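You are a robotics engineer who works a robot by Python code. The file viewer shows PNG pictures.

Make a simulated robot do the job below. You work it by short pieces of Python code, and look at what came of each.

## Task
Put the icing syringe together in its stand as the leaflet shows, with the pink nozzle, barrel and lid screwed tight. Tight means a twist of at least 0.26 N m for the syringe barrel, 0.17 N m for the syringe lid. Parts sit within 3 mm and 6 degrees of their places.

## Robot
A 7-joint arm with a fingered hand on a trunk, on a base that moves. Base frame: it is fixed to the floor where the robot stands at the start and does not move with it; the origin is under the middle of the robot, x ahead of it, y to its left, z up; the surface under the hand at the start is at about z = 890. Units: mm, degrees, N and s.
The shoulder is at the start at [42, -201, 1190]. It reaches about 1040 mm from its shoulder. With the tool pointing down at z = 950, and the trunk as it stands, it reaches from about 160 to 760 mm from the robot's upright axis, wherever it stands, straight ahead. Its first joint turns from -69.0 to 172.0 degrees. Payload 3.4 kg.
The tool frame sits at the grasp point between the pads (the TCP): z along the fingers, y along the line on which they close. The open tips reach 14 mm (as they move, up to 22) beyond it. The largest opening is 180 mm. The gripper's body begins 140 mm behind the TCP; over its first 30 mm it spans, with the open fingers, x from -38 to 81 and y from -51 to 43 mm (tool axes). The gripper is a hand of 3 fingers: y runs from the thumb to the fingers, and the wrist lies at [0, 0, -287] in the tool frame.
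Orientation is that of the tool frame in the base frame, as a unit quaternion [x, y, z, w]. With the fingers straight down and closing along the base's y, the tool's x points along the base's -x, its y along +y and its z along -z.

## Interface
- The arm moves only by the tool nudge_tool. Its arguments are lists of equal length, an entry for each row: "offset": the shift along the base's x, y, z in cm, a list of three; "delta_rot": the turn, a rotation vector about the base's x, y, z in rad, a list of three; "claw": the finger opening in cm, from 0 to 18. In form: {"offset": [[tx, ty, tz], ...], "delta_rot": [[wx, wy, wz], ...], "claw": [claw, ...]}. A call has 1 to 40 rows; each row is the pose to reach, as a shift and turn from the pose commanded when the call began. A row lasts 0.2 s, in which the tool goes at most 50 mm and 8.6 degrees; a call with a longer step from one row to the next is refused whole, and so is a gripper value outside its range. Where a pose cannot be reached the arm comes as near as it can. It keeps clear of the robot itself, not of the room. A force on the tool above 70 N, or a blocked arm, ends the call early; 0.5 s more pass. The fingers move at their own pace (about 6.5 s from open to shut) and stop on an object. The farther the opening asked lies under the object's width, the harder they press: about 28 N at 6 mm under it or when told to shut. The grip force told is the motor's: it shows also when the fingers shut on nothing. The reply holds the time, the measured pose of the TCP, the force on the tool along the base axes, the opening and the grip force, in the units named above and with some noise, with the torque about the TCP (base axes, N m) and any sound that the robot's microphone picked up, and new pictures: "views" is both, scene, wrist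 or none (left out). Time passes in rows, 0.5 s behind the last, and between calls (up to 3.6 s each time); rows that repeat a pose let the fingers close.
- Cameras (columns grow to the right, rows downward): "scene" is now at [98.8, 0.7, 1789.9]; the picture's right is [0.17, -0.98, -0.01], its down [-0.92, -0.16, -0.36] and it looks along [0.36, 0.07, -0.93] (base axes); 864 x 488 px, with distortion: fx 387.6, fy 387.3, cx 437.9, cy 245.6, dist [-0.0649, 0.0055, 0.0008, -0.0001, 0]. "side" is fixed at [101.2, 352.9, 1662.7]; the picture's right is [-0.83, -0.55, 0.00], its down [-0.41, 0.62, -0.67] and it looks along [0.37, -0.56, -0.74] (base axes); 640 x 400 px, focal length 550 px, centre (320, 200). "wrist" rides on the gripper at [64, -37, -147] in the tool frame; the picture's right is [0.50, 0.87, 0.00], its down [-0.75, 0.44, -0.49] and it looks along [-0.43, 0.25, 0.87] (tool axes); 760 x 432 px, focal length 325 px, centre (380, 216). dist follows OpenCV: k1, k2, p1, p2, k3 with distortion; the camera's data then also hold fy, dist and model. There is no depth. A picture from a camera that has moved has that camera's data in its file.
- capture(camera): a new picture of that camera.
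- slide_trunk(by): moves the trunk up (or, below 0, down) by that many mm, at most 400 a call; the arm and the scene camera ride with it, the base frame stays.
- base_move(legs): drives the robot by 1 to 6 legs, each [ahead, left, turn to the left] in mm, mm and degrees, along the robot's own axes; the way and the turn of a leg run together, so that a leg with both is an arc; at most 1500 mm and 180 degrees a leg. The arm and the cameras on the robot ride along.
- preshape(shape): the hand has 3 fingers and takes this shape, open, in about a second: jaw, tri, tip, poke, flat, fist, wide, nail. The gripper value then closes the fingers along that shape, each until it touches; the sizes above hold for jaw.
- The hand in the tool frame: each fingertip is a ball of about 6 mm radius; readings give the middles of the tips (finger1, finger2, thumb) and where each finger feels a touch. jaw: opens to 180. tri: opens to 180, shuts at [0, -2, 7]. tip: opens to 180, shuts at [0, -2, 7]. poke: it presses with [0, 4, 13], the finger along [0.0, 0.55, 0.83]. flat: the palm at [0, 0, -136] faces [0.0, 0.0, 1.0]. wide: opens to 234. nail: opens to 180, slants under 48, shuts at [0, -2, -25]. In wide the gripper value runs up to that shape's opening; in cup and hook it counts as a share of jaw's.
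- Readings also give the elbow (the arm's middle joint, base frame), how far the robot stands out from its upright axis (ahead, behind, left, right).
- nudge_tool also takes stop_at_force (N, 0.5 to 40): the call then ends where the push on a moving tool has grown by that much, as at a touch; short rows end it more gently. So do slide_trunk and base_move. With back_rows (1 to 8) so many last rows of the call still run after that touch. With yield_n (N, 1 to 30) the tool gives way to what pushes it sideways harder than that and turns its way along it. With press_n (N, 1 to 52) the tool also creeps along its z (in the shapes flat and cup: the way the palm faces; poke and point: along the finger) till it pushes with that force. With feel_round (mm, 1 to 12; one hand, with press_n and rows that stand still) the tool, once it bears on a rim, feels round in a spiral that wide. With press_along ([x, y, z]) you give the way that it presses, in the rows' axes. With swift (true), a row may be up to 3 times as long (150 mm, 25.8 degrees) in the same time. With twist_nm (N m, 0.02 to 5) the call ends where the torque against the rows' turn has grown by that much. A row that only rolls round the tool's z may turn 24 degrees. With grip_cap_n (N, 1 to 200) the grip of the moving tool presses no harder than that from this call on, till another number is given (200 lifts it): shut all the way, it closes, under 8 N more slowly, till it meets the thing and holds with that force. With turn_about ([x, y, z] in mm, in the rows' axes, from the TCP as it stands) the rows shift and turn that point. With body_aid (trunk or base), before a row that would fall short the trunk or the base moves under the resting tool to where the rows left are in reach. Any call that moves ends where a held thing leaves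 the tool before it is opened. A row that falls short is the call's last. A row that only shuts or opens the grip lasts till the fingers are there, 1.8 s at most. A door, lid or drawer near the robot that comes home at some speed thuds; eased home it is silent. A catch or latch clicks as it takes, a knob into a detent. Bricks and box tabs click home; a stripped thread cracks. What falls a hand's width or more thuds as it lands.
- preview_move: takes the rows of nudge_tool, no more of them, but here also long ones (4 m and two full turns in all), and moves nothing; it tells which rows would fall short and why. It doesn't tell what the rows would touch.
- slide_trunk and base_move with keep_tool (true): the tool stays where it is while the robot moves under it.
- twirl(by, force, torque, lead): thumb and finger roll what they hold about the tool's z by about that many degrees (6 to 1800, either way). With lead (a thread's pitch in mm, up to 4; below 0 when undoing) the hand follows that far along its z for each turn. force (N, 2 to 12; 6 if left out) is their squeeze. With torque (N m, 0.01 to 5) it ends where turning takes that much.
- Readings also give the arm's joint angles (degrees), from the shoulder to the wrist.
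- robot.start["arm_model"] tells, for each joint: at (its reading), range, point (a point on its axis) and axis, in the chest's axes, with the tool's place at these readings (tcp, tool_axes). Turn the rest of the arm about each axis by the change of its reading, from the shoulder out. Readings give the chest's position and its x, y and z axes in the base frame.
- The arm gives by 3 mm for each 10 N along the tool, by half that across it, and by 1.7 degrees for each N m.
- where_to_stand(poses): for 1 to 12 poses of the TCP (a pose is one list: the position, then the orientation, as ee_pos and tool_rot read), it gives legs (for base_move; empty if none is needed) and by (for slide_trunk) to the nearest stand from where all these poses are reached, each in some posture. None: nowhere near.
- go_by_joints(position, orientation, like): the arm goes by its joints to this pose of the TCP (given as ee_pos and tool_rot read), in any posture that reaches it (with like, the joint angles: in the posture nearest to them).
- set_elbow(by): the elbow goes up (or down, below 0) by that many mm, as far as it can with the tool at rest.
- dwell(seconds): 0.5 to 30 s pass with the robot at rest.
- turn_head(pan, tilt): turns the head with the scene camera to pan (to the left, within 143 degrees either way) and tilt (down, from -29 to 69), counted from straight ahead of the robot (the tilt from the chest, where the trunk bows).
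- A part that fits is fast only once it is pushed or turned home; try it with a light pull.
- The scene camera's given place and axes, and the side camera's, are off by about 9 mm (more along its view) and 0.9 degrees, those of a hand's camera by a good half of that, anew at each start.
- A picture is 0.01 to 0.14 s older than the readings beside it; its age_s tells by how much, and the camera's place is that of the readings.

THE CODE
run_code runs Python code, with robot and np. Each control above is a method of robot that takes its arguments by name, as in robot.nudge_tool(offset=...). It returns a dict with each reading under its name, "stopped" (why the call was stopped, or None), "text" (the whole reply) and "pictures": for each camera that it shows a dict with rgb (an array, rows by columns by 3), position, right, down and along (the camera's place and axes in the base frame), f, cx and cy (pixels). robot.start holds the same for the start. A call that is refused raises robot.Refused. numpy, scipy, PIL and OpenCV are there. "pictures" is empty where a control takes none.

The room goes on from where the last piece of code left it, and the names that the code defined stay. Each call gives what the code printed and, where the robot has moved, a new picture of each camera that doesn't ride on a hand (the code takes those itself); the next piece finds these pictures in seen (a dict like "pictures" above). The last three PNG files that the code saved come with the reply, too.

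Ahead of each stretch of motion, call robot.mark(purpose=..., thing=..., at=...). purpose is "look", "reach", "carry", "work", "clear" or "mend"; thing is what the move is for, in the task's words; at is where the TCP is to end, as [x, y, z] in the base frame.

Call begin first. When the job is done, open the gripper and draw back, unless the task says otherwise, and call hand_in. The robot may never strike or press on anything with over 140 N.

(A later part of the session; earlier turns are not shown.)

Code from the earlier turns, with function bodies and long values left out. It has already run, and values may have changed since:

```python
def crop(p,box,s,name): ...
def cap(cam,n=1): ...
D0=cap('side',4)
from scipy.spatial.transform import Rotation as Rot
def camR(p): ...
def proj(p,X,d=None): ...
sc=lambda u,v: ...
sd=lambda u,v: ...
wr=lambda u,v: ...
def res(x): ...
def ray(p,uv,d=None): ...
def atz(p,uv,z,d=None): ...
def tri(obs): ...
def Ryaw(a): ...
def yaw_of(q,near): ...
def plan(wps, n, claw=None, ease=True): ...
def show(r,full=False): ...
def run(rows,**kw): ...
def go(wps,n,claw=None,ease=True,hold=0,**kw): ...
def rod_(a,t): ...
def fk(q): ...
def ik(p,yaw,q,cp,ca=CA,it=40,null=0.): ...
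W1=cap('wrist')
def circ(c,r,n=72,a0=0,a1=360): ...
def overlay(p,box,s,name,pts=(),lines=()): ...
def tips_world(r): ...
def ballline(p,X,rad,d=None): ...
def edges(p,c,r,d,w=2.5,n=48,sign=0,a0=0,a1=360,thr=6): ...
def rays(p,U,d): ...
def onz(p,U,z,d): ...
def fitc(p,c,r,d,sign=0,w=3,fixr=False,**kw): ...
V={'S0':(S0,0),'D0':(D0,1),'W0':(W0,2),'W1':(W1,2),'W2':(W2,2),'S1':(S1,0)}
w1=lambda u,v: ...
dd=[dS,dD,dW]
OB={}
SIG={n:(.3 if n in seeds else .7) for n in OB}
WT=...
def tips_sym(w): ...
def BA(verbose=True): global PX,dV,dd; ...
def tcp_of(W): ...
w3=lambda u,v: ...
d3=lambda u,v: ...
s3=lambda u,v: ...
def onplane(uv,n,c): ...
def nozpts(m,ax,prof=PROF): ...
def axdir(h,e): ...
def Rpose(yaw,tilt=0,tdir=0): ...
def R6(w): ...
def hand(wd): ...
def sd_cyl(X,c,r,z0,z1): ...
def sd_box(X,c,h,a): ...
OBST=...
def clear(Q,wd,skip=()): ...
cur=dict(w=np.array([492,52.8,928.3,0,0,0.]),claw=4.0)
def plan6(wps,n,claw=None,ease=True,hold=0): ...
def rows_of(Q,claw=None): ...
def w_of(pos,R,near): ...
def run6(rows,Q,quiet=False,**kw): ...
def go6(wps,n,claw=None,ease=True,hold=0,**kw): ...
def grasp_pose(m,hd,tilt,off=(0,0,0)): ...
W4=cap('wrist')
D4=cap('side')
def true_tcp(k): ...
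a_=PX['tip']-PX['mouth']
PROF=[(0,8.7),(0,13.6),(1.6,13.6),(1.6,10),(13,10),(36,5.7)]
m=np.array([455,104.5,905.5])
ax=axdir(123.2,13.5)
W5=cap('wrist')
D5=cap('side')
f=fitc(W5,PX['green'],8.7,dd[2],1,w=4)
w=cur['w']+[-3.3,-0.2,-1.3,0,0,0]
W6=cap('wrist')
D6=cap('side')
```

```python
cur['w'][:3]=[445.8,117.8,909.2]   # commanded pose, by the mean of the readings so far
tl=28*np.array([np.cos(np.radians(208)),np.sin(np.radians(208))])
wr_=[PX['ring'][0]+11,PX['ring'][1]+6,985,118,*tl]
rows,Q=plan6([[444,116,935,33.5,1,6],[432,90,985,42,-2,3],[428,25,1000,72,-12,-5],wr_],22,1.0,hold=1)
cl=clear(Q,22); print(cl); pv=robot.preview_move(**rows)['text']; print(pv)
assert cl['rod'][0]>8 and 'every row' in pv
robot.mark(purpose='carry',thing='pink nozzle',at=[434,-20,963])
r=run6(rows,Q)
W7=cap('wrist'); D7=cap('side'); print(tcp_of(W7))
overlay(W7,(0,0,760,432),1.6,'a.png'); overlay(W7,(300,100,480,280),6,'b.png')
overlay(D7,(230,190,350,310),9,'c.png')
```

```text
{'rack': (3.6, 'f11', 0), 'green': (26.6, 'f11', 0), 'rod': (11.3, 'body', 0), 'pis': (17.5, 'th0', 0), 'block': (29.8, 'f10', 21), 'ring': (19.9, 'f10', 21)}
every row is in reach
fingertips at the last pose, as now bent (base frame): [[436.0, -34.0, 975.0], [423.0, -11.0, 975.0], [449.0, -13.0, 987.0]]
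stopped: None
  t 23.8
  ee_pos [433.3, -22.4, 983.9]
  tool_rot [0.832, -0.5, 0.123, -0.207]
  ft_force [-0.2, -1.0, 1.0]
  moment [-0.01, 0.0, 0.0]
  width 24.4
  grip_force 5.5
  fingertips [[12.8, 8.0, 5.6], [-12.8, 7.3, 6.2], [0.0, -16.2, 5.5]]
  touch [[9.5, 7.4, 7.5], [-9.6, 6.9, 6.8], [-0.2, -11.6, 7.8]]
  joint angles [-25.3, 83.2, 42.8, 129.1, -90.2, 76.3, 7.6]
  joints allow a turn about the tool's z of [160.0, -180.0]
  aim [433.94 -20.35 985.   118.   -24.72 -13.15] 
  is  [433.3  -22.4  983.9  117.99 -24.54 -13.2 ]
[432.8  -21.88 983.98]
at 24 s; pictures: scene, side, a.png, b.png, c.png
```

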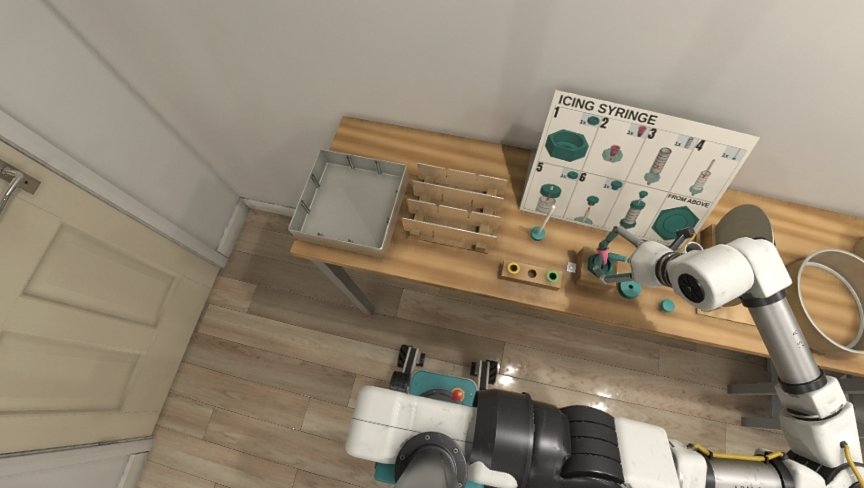

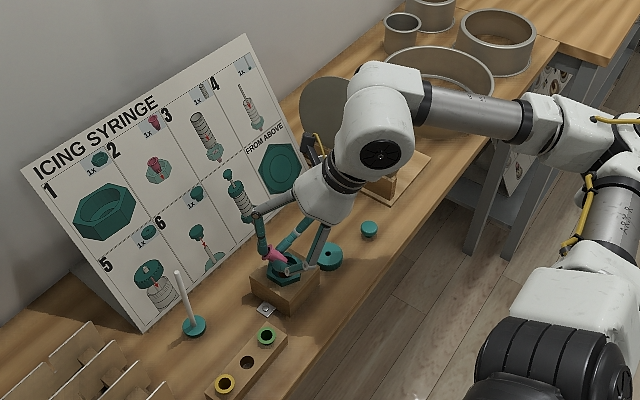

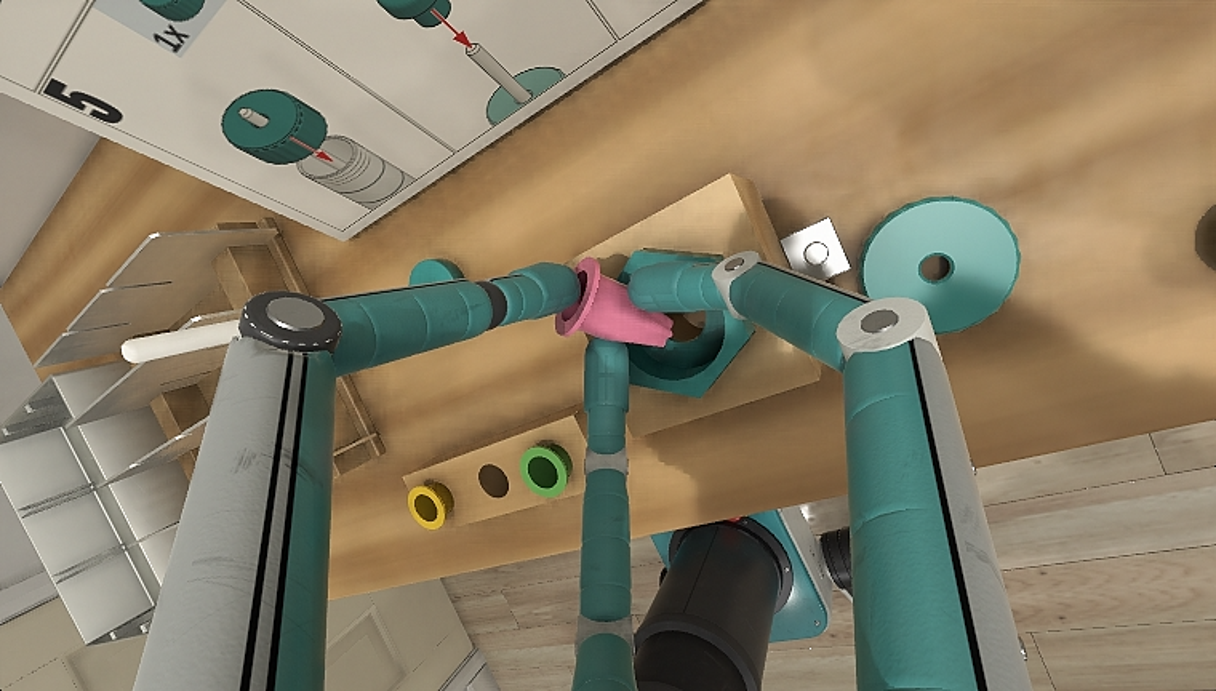

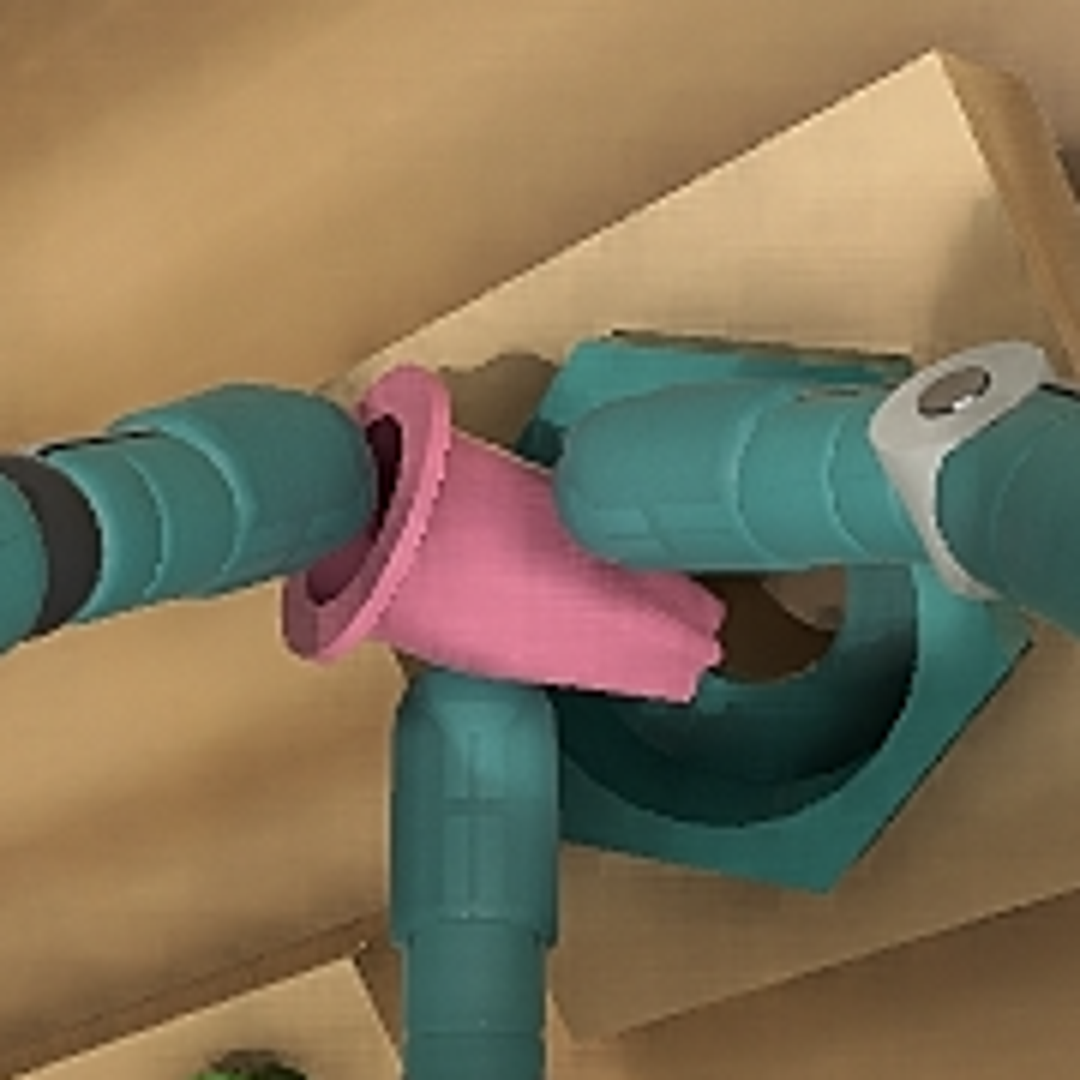

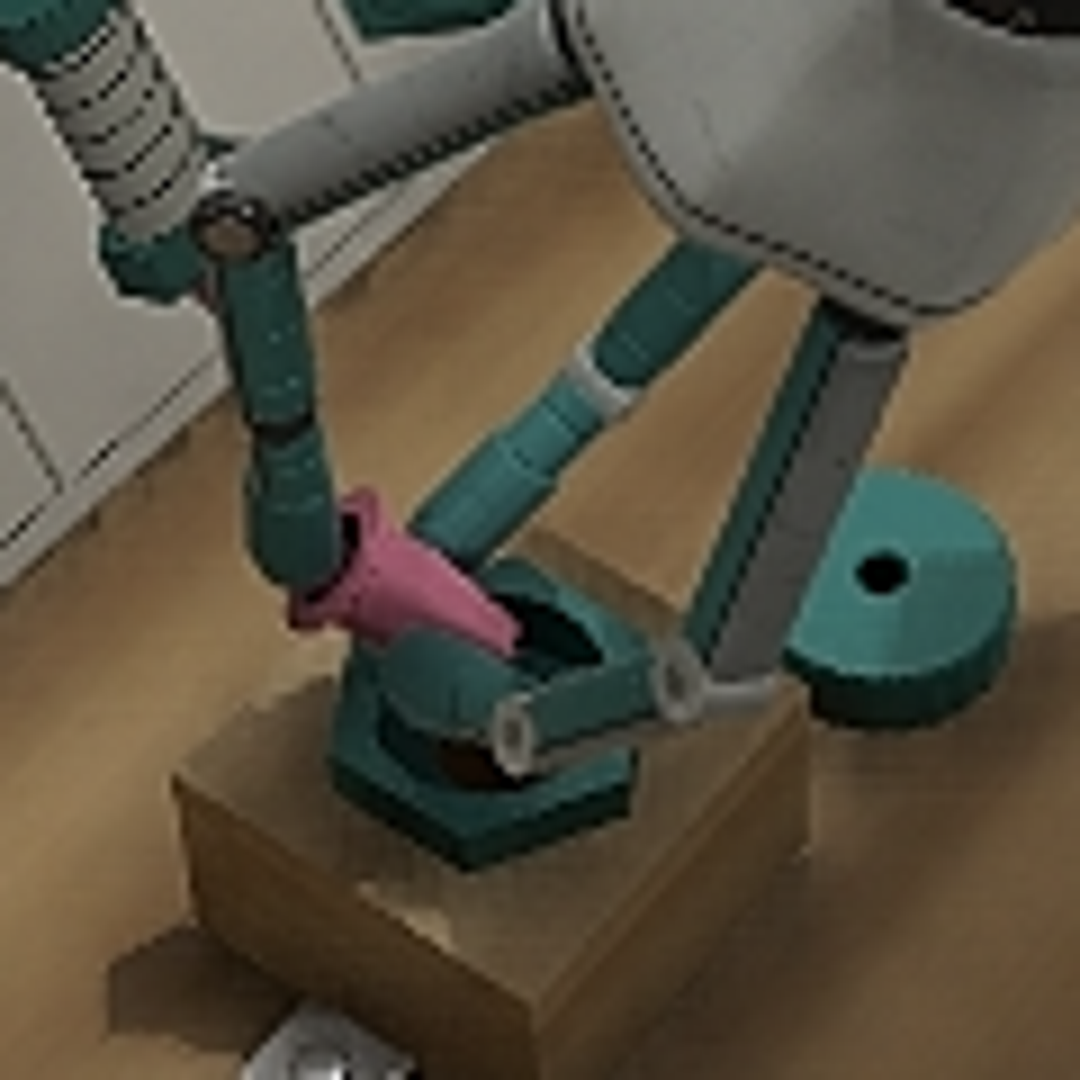

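```python
def addc(k,n,r_,sign=1,w=4,**kw):
    p=V[k][0]; d=dV.get(k,dd[V[k][1]]); f=fitc(p,PX[n],r_,d,sign,w=w,**kw)
    if f is None: print(n,'none'); return
    print(k,n,f[0]-PX[n],round(f[1],2),len(f[2]),round(f[3],2))
    if f[3]<.35: OB[n][k]=proj(p,f[0],d)[0]
V['W7']=(W7,2)
addc('W7','lid',5);addc('W7','green',8.7);addc('W7','yel',8.7);addc('W7','hole',10.3);addc('W7','ring',21.4,a0=110,a1=235,fixr=True)
w7=lambda u,v:np.array([300+u/6,100+v/6]); d7=lambda u,v:np.array([230+u/9,190+v/9])
OB['bFR']['W7']=w7(935,47); OB['bNL']['W7']=w7(580,1047); OB['rk1']['W7']=w7(350,957); OB['bNR']['W7']=wr(821,379)
OB['mouth7']={'W7':w7(353,510),'D0':d7(325,558)}; OB['tip7']={'W7':w7(705,648),'D0':d7(505,652)}; SIG.update(mouth7=.6,tip7=1.)
BA(); T=true_tcp('W7'); print(T)
a_=PX['tip7']-PX['mouth7']; print(np.linalg.norm(a_),np.degrees(np.arctan2(a_[1],a_[0])),np.degrees(np.arcsin(a_[2]/np.linalg.norm(a_))))
mT=R6(T).inv().apply(PX['mouth7']-T[:3]); aT=R6(T).inv().apply(a_/np.linalg.norm(a_)); print(mT,aT)
c=PX['ring']
Ls=nozpts(PX['mouth7'],a_,PROF)+[circ(c,21.4),circ(c-[0,0,14.5],21.4),circ(c-[0,0,14.5],10.7)]
overlay(W7,(300,100,480,280),6,'b.png',lines=[proj(W7,X,dV['W7']) for X in Ls])
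overlay(D7,(250,230,320,300),14,'c.png',lines=[proj(D7,X,dV['D0']) for X in Ls])
for dz in (13,15,17): print(dz,fitc(D0,c-[0,0,dz],10.7,dV['D0'],1)[:2],fitc(W1,c-[0,0,dz],10.7,dV['W1'],0)[:2])
```

```text
W7 lid [-2.05 -0.68  0.  ] 5.77 44 0.08
W7 green [-1.78 -1.7   0.  ] 8.63 48 0.12
W7 yel [-1.85 -2.7   0.  ] 8.58 48 0.19
W7 hole [-1.89 -2.21  0.  ] 10.22 48 0.12
W7 ring [-2.78  0.1   0.  ] 21.4 48 0.11
cost 65.65450584327549 139
[[-0.61  6.64  6.43 -0.68 -0.45 -0.33]
 [-2.    5.33 -3.45 -0.12  0.07 -0.13]
 [ 1.68 -0.18 -2.95 -0.21 -0.3   0.36]]
noz [491.01  49.63 928.25] [0.59 0.64 1.92]
ring [421.68 -26.94 951.01] [0.51 0.6  1.76]
bar [ 469.96 -211.98 1002.28] [0.74 0.67 1.78]
yel [383.9  165.59 932.63] [0.56 0.79 1.79]
green [380.38  75.01 932.76] [0.5  0.6  1.76]
hole [382.15 120.29 920.52] [0.52 0.69 1.8 ]
lid [ 396.24 -114.62  907.62] [0.62 0.64 1.82]
rod [ 494.91  112.24 1045.23] [0.82 0.97 1.84]
knob [ 365.99 -201.15  910.58] [0.89 0.85 2.2 ]
bFL [463.88  11.47 938.23] [0.74 0.61 2.53]
bFR [460.29 -68.7  940.92] [0.71 0.7  2.15]
bNR [380.09 -65.68 939.91] [0.64 0.72 1.96]
bNL [382.48  14.62 939.74] [0.66 0.83 1.98]
scrL [423.11  25.19 896.97] [0.56 0.62 2.66]
rk1 [399.54  51.2  919.58] [0.56 0.64 1.97]
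rk2 [404.64 187.5  920.4 ] [0.62 1.07 1.99]
pis [494.84 112.43 903.22] [0.72 0.86 2.16]
mouth [454.35 103.21 906.89] [0.68 0.74 2.42]
tip [435.48 132.09 896.7 ] [0.61 0.96 2.27]
mouth7 [445.2  -15.76 985.38] [0.57 0.82 1.92]
tip7 [419.89 -29.96 961.81] [0.73 0.98 2.47]
tips [-0.63  1.4   0.2   0.17  1.71  3.48]
[433.47 -21.48 984.24 118.03 -24.49 -13.32]
37.38127720828988 -150.70684272825696 -39.09044164865247
[  0.47 -12.06   5.09] [0.02 0.98 0.19]
13 (array([420.82, -25.63, 938.01]), np.float64(10.198734472195428)) (array([421.13, -27.41, 938.01]), np.float64(10.229805652505945))
15 (array([421.7 , -26.74, 936.01]), np.float64(10.260929396043037)) (array([421.62, -26.97, 936.01]), np.float64(10.295469243889091))
17 (array([422.63, -27.74, 934.01]), np.float64(10.242671342027885)) (array([422.15, -26.55, 934.01]), np.float64(10.343556210435345))
at 24 s; pictures: b.png, c.png
```

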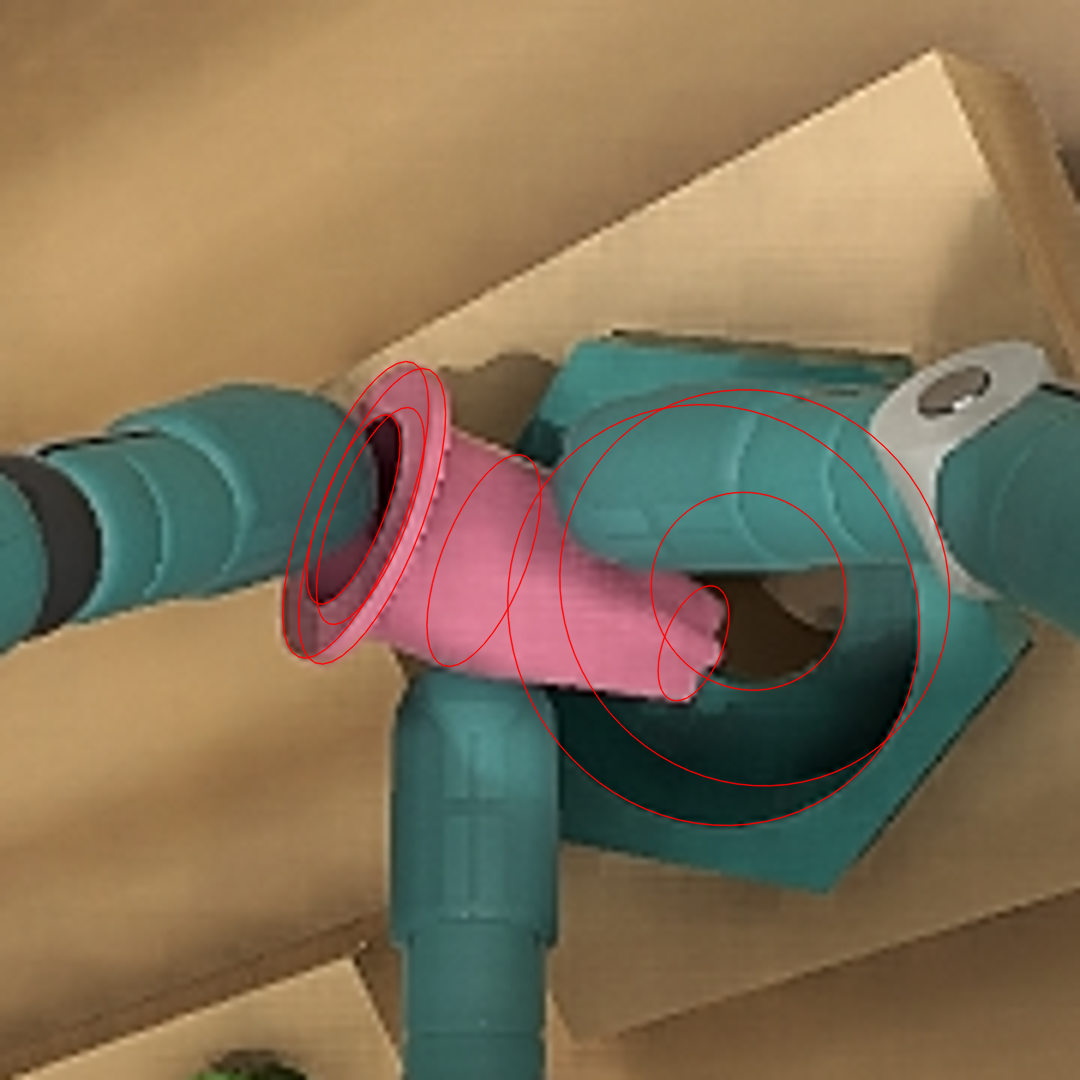

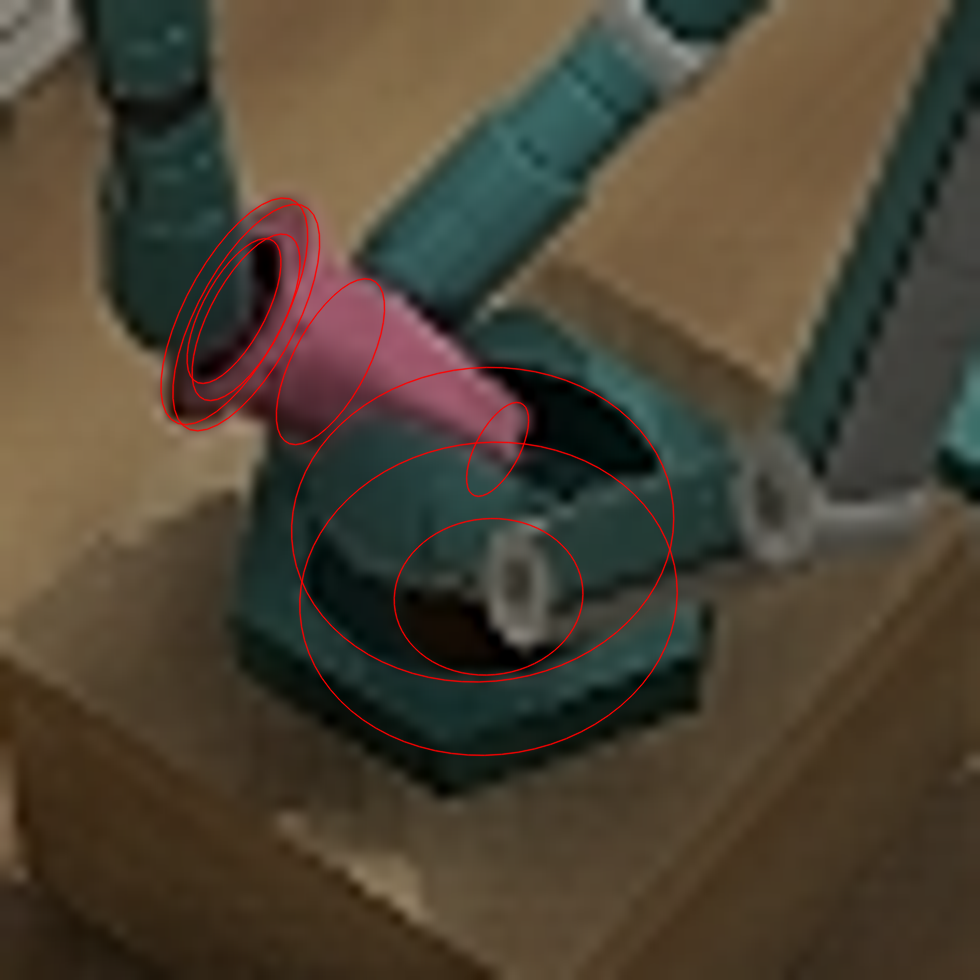

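```python
T=true_tcp('W7'); cur['w'][:3]=(cur['w'][:3]+T[:3])/2
u=axdir(29,0); tgt=PX['ring']+u*25.3+[0,0,16.8]
w=cur['w'].copy(); w[:3]=T[:3]+tgt-PX['mouth7']; print(w)
r=go6([w],6,1.0,hold=1,stop_at_force=1.5)
W8=cap('wrist'); D8=cap('side'); V['W8']=(W8,2)
addc('W8','lid',5.7);addc('W8','green',8.7);addc('W8','yel',8.7);addc('W8','hole',10.3)
BA(False); T=true_tcp('W8'); print(T)
mo=T[:3]+R6(T).apply(mT); a_=R6(T).apply(aT); c=PX['ring']; print('mouth u,lat,z',(mo-c)@u,(mo-c)@axdir(119,0),(mo-c)[2])
Ls=nozpts(mo,a_,PROF)+[circ(c,21.4),circ(c-[0,0,15],10.3)]
overlay(W8,(300,100,480,280),6,'b.png',lines=[proj(W8,X,dV['W8']) for X in Ls])
overlay(D8,(250,230,320,300),14,'c.png',lines=[proj(D8,X,dV['D0']) for X in Ls])
```

```text
[432.08 -20.39 966.67 118.   -24.72 -13.15]
stopped: None
  t 25.8
  ee_pos [431.2, -21.4, 965.3]
  tool_rot [0.832, -0.5, 0.123, -0.207]
  ft_force [-0.8, 0.4, 0.3]
  moment [-0.01, -0.02, 0.0]
  width 22.2
  grip_force 4.7
  fingertips [[13.0, 7.0, 6.6], [-12.8, 8.0, 5.8], [-0.6, -16.9, 6.2]]
  touch [[9.2, 5.4, 7.3], [-7.4, 5.4, 7.1], [0.1, -11.8, 8.4]]
  joint angles [-26.2, 81.8, 41.3, 129.9, -92.4, 75.1, 7.3]
  joints allow a turn about the tool's z of [160.0, -170.0]
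  aim [432.08 -20.39 966.67 118.   -24.72 -13.15] 
  is  [431.2  -21.4  965.3  117.99 -24.54 -13.2 ]
W8 lid [ 0.6  -0.43  0.  ] 5.77 48 0.07
W8 green [ 0.99 -0.5   0.  ] 8.69 48 0.08
W8 yel [ 0.99 -0.81  0.  ] 8.64 48 0.18
W8 hole [ 0.87 -0.56  0.  ] 10.24 48 0.16
[431.38 -20.99 966.75 118.01 -24.4  -13.29]
mouth u,lat,z 24.16856571966527 -0.10646176050529553 17.0927052503946
at 26 s; pictures: scene, side, b.png, c.png
```

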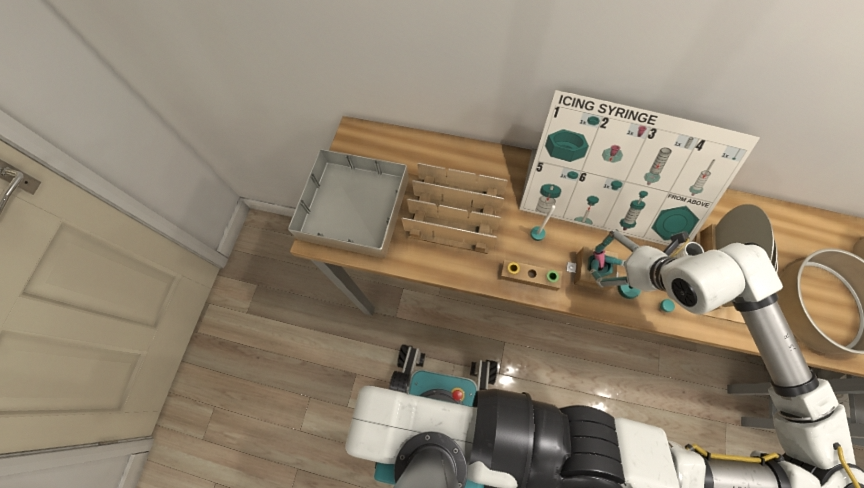

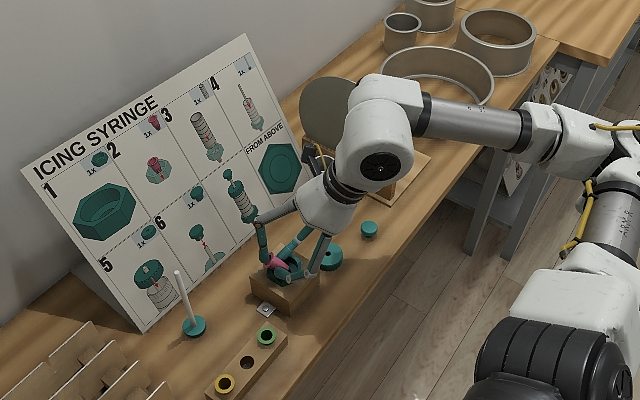

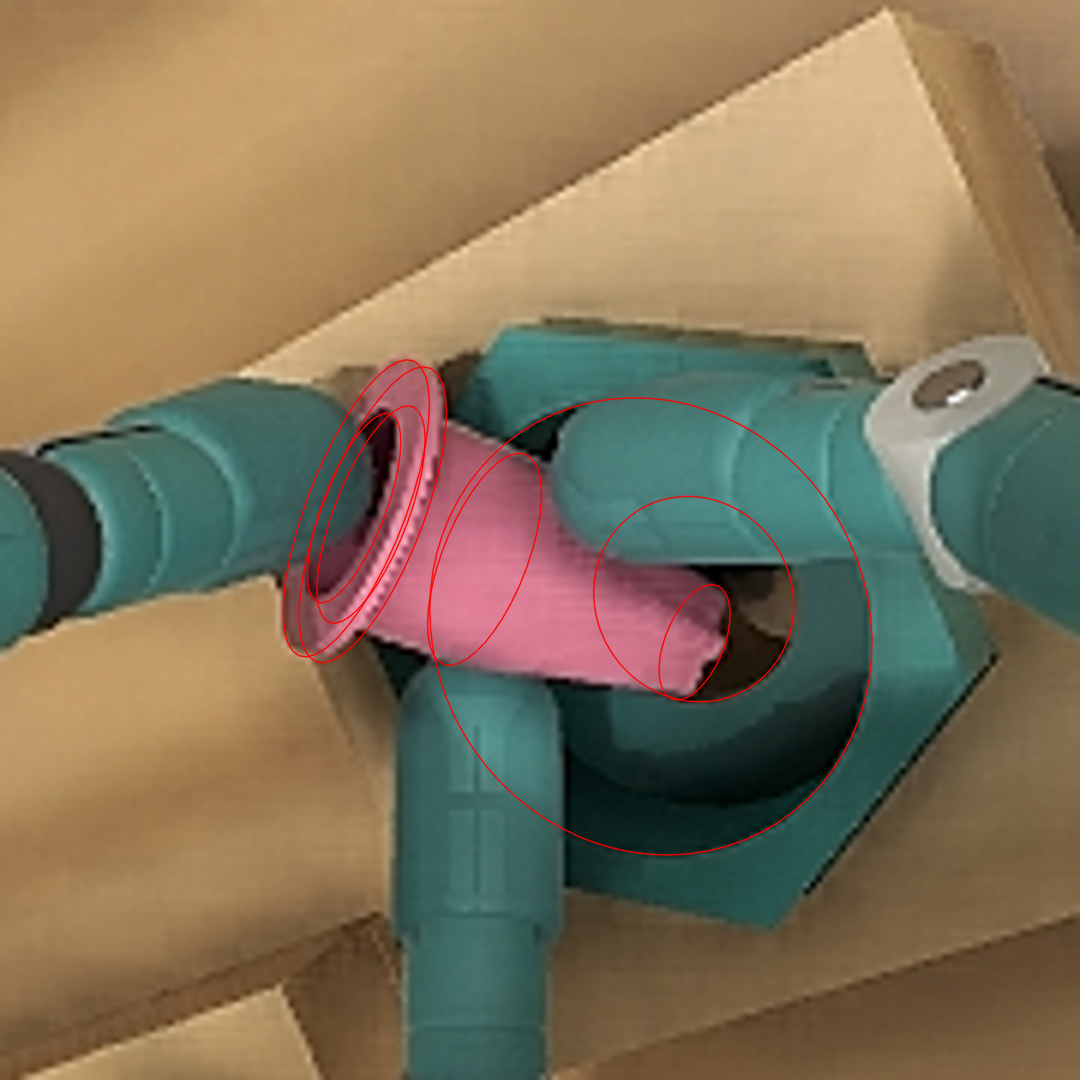

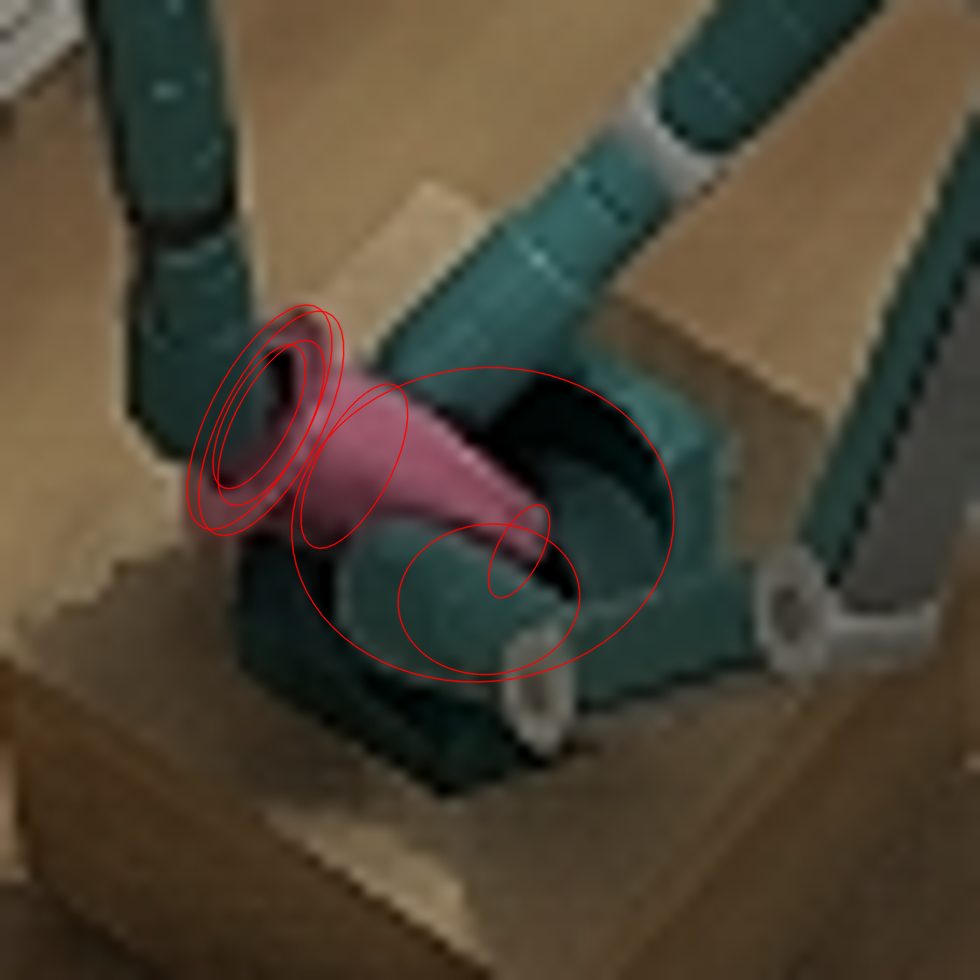

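```python
robot.mark(purpose='clear',thing='pink nozzle',at=[432,-20,973])
Q=np.array([cur['w']+[0,0,dz,0,0,0] for dz in (0,1,3,5,6,6)])
r=run6(rows_of(Q,4.6),Q)
W9=cap('wrist'); D9=cap('side')
overlay(W9,(300,100,480,280),6,'b.png')
overlay(D9,(250,230,320,300),14,'c.png')
```

```text
stopped: None
  t 28.7
  ee_pos [429.7, -19.5, 972.7]
  tool_rot [0.832, -0.5, 0.122, -0.207]
  ft_force [-1.2, 0.7, 1.6]
  moment [-0.04, 0.01, -0.01]
  width 47.9
  grip_force 0.0
  fingertips [[28.6, 15.9, 8.2], [-28.8, 15.9, 8.2], [0.5, -29.1, 6.6]]
  touch [[27.6, 19.9, 15.1], [-26.6, 20.2, 15.2], None]
  joint angles [-25.6, 82.2, 41.7, 129.8, -91.6, 75.8, 7.5]
  joints allow a turn about the tool's z of [160.0, -170.0]
  aim [432.08 -20.39 972.67 118.   -24.72 -13.15] 
  is  [429.7  -19.5  972.7  117.99 -24.44 -13.26]
at 29 s; pictures: scene, side, b.png, c.png
```

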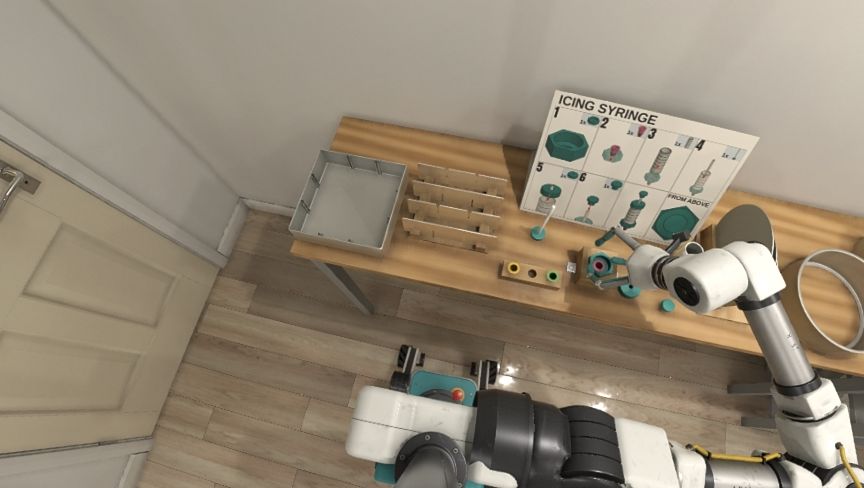

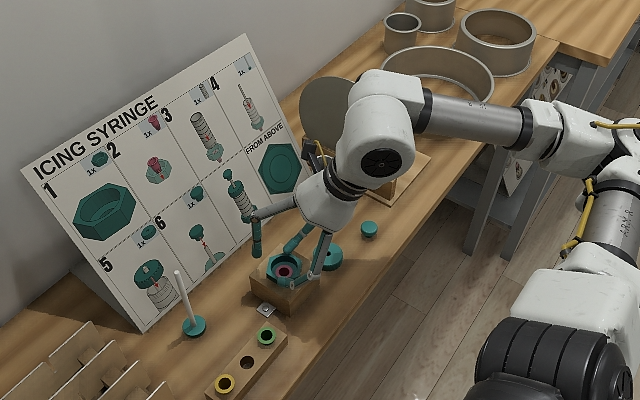

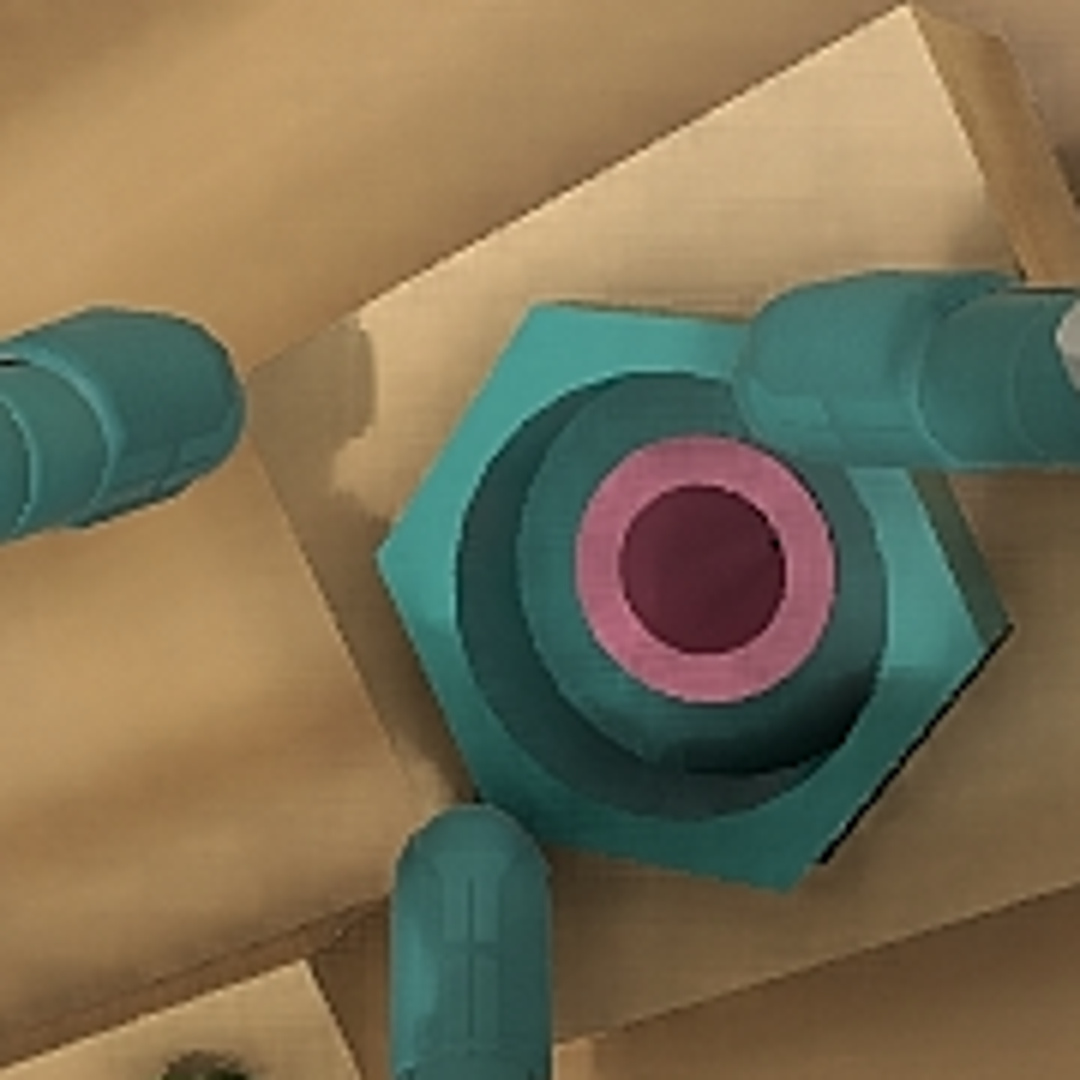

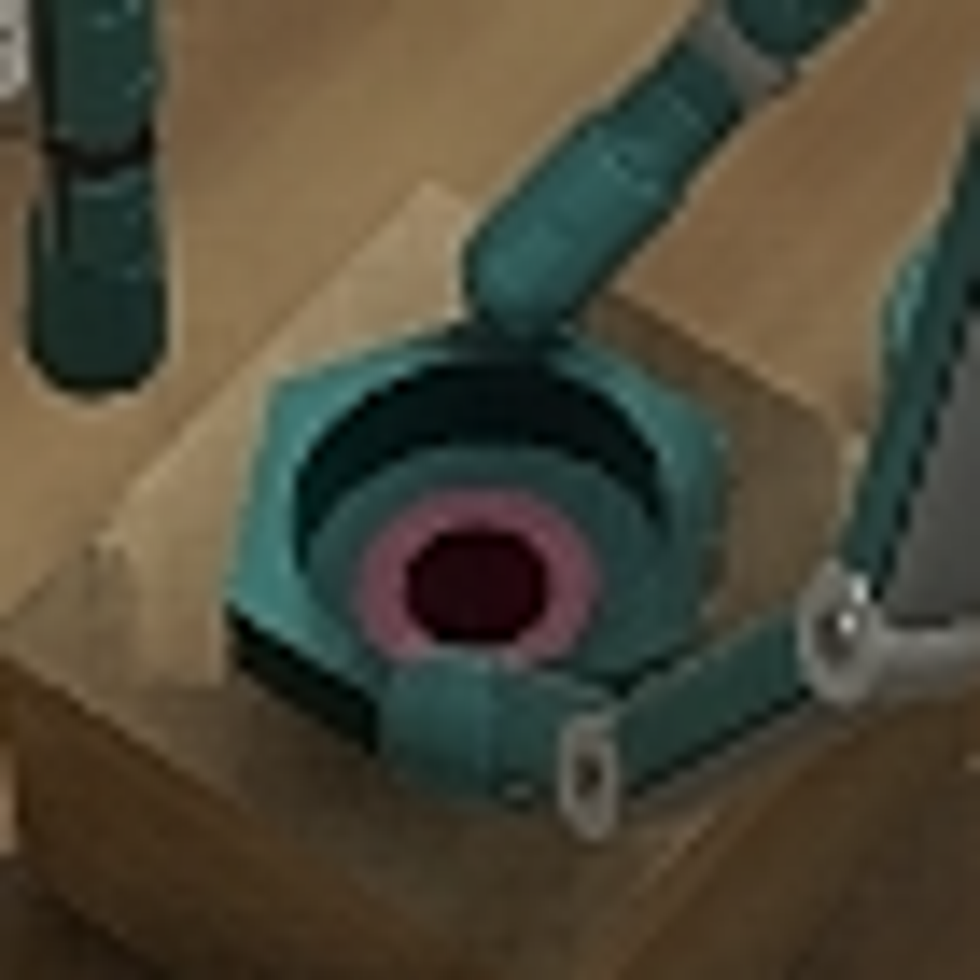

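```python
V['W9']=(W9,2)
addc('W9','lid',5.7);addc('W9','green',8.7);addc('W9','yel',8.7);addc('W9','hole',10.3);addc('W9','ring',21.4)
BA(False); print(PX['ring'])
for p,k in [(W9,'W9'),(D9,'D0')]: print('seated nozzle',fitc(p,PX['ring']-[0,0,13.4],8.7,dV[k],1)[:2])
OBST['barrel']=lambda X:sd_cyl(X,PX['bar'],21,890,1002)
rows,Q=plan6([[430,-26,1005,120,-23,-12],[445,-110,1050,150,-10,-4],[470,-212,1035,180,0,0]],16,6.6,hold=1)
cl=clear(Q,np.linspace(48,66,len(Q))); print(cl); pv=robot.preview_move(**rows)['text']; print(pv)
assert cl['disc'][0]>12 and cl['barrel'][0]>12 and 'every row' in pv
robot.mark(purpose='reach',thing='syringe barrel',at=[470,-212,989])
rows['claw']=[4.6]*3+[6.6]*(len(Q)-3)
r=run6(rows,Q)
W10=cap('wrist'); V['W10']=(W10,2)
addc('W10','bar',18.3,w=6);addc('W10','lid',5.7)
overlay(W10,(0,0,760,432),1.6,'a.png'); overlay(W10,(300,90,460,250),6,'b.png',lines=[proj(W10,circ(PX['bar'],18.3),dd[2])])
```

```text
W9 lid [-0.45 -1.1   0.  ] 5.77 48 0.06
W9 green [-0.36 -0.94  0.  ] 8.76 48 0.13
W9 yel [-0.28 -0.77  0.  ] 8.78 48 0.18
W9 hole [-0.32 -1.    0.  ] 10.24 48 0.13
W9 ring [ 0.2  -0.89  0.  ] 21.59 46 0.1
[422.2  -26.92 950.23]
seated nozzle (array([423.03, -26.84, 936.83]), np.float64(8.775959614968377))
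seated nozzle (array([423.46, -26.7 , 936.83]), np.float64(8.294016574964216))
{'block': (19.2, 'f20', 0), 'ring': (9.3, 'f20', 0), 'disc': (28.5, 'f12', 16), 'barrel': (24.4, 'f10', 14)}
every row is in reach
fingertips at the last pose, as now bent (base frame): [[497.0, -228.0, 1026.0], [440.0, -228.0, 1026.0], [470.0, -183.0, 1027.0]]
stopped: None
  t 32.6
  ee_pos [467.3, -212.3, 1035.0]
  tool_rot [1.0, -0.001, -0.001, 0.0]
  ft_force [0.8, -0.5, 0.2]
  moment [0.02, 0.02, 0.04]
  width 66.1
  grip_force 0.1
  fingertips [[33.8, 18.7, 7.7], [-34.4, 20.5, 6.7], [0.1, -39.0, 6.4]]
  joint angles [-29.7, 103.2, 43.2, 89.6, -79.4, 98.4, -81.1]
  joints allow a turn about the tool's z of [250.0, -90.0]
  aim [ 470. -212. 1035.  180.   -0.   -0.] 
  is  [ 467.3  -212.3  1035.    179.89    0.11   -0.  ]
W10 bar [1.42 0.07 0.  ] 18.4 48 0.11
W10 lid [ 2.36 -0.33  0.  ] 4.6 47 0.13
at 33 s; pictures: scene, side, a.png, b.png
```

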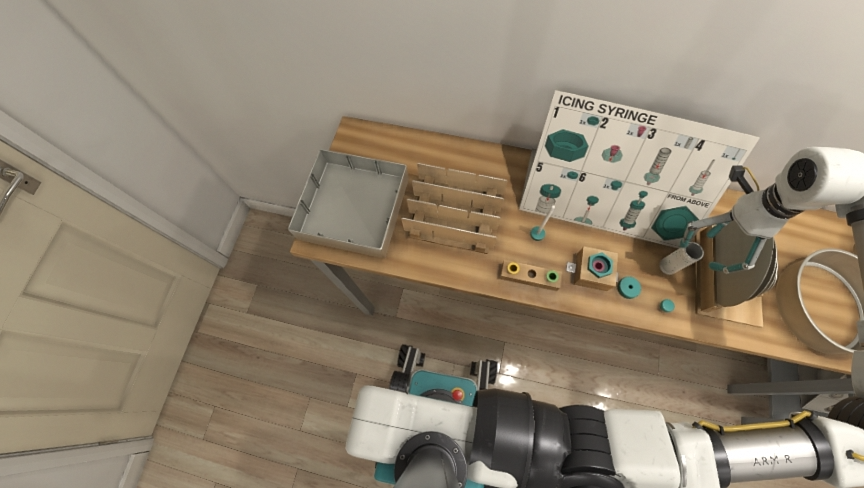

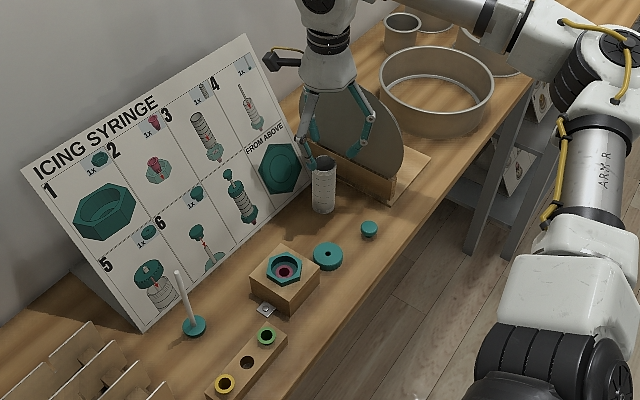

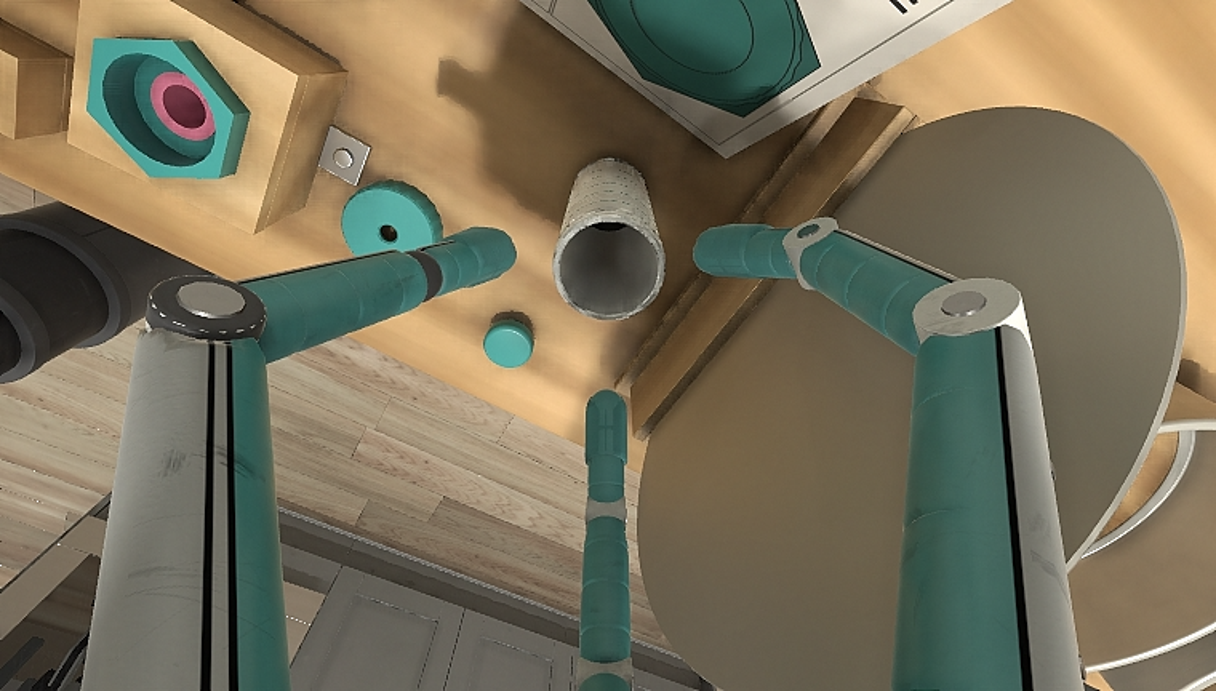

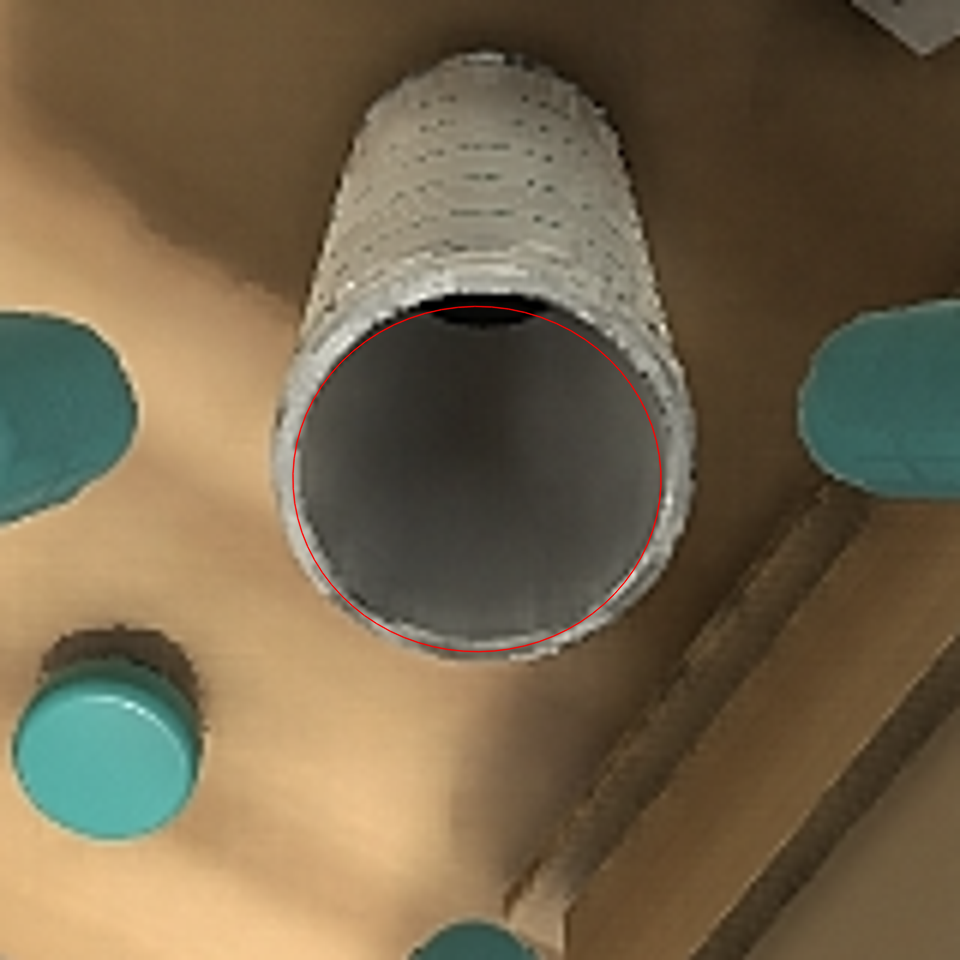

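```python
del OB['lid']['W10']
addc('W10','ring',21.5); OB['bFR']['W10']=wr(299,76); OB['bNR']['W10']=wr(255,233); OB['knob']['W10']=(300+104/6,90+762/6)
BA(); T=true_tcp('W10'); print(T, cur['w'])
cur['w'][:3]=(cur['w'][:3]+2*T[:3])/3
b=PX['bar']
r=go6([[b[0],b[1],988,180,0,0]],7,6.6,hold=1)
W11=cap('wrist'); V['W11']=(W11,2); addc('W11','bar',18.4,w=6); BA(False); print(true_tcp('W11'),PX['bar'])
overlay(W11,(280,110,480,310),5,'b.png',lines=[proj(WT,circ([0,0,-13.5],18.4),dd[2])])
```

```text
W10 ring [0.98 0.14 0.  ] 21.34 46 0.09
cost 72.2171690557254 167
[[-0.8   6.21  7.19 -0.71 -0.45 -0.39]
 [-2.27  5.46 -2.92 -0.14  0.04 -0.2 ]
 [ 1.51 -0.22 -1.72 -0.2  -0.3   0.28]]
noz [491.64  49.88 926.83] [0.45 0.43 1.37]
ring [422.41 -26.8  949.88] [0.31 0.38 1.16]
bar [ 470.89 -211.95 1000.91] [0.43 0.39 1.11]
yel [384.27 165.8  931.31] [0.47 0.69 1.21]
green [380.84  75.14 931.49] [0.37 0.46 1.15]
hole [382.57 120.45 919.2 ] [0.42 0.56 1.2 ]
lid [ 396.81 -114.61  906.45] [0.38 0.39 1.25]
rod [ 495.41  112.56 1044.05] [0.74 0.87 1.32]
knob [ 366.56 -200.96  909.8 ] [0.63 0.59 1.52]
bFL [464.51  11.63 936.9 ] [0.63 0.41 2.18]
bFR [461.07 -68.58 939.15] [0.42 0.45 1.39]
bNR [380.79 -65.44 937.85] [0.47 0.52 1.37]
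bNL [383.    14.74 938.52] [0.56 0.72 1.52]
scrL [423.67  25.31 895.56] [0.4  0.45 2.27]
rk1 [400.05  51.34 918.3 ] [0.44 0.49 1.49]
rk2 [405.   187.74 919.05] [0.55 0.99 1.48]
pis [495.4  112.74 901.83] [0.63 0.71 1.66]
mouth [454.87 103.46 905.51] [0.6  0.6  1.99]
tip [435.95 132.34 895.32] [0.53 0.86 1.81]
mouth7 [445.75 -15.55 984.23] [0.46 0.68 1.48]
tip7 [420.46 -29.79 960.63] [0.62 0.87 2.13]
tips [0.17 1.21 0.47 0.45 1.72 3.16]
[ 467.44 -212.94 1034.81  179.9     0.2     0.1 ] [ 470. -212. 1035.  180.   -0.   -0.]
stopped: None
  t 34.4
  ee_pos [471.8, -211.2, 988.0]
  tool_rot [1.0, -0.001, -0.001, 0.0]
  ft_force [-0.8, 0.5, -0.1]
  moment [-0.02, 0.0, -0.02]
  width 66.1
  grip_force 0.1
  fingertips [[33.8, 18.7, 7.7], [-34.4, 20.5, 6.7], [0.1, -39.0, 6.4]]
  joint angles [-32.7, 102.3, 40.4, 91.0, -80.5, 92.6, -80.7]
  joints allow a turn about the tool's z of [250.0, -90.0]
  aim [ 470.89 -211.95  988.    180.      0.      0.  ] 
  is  [ 471.8  -211.2   988.    179.89    0.11   -0.  ]
W11 bar [ 0.8  -0.24  0.  ] 18.52 46 0.07
[ 471.88 -212.58  987.99  179.82    0.35    0.09] [ 471.08 -212.02 1000.72]
at 34 s; pictures: scene, side, b.png
```

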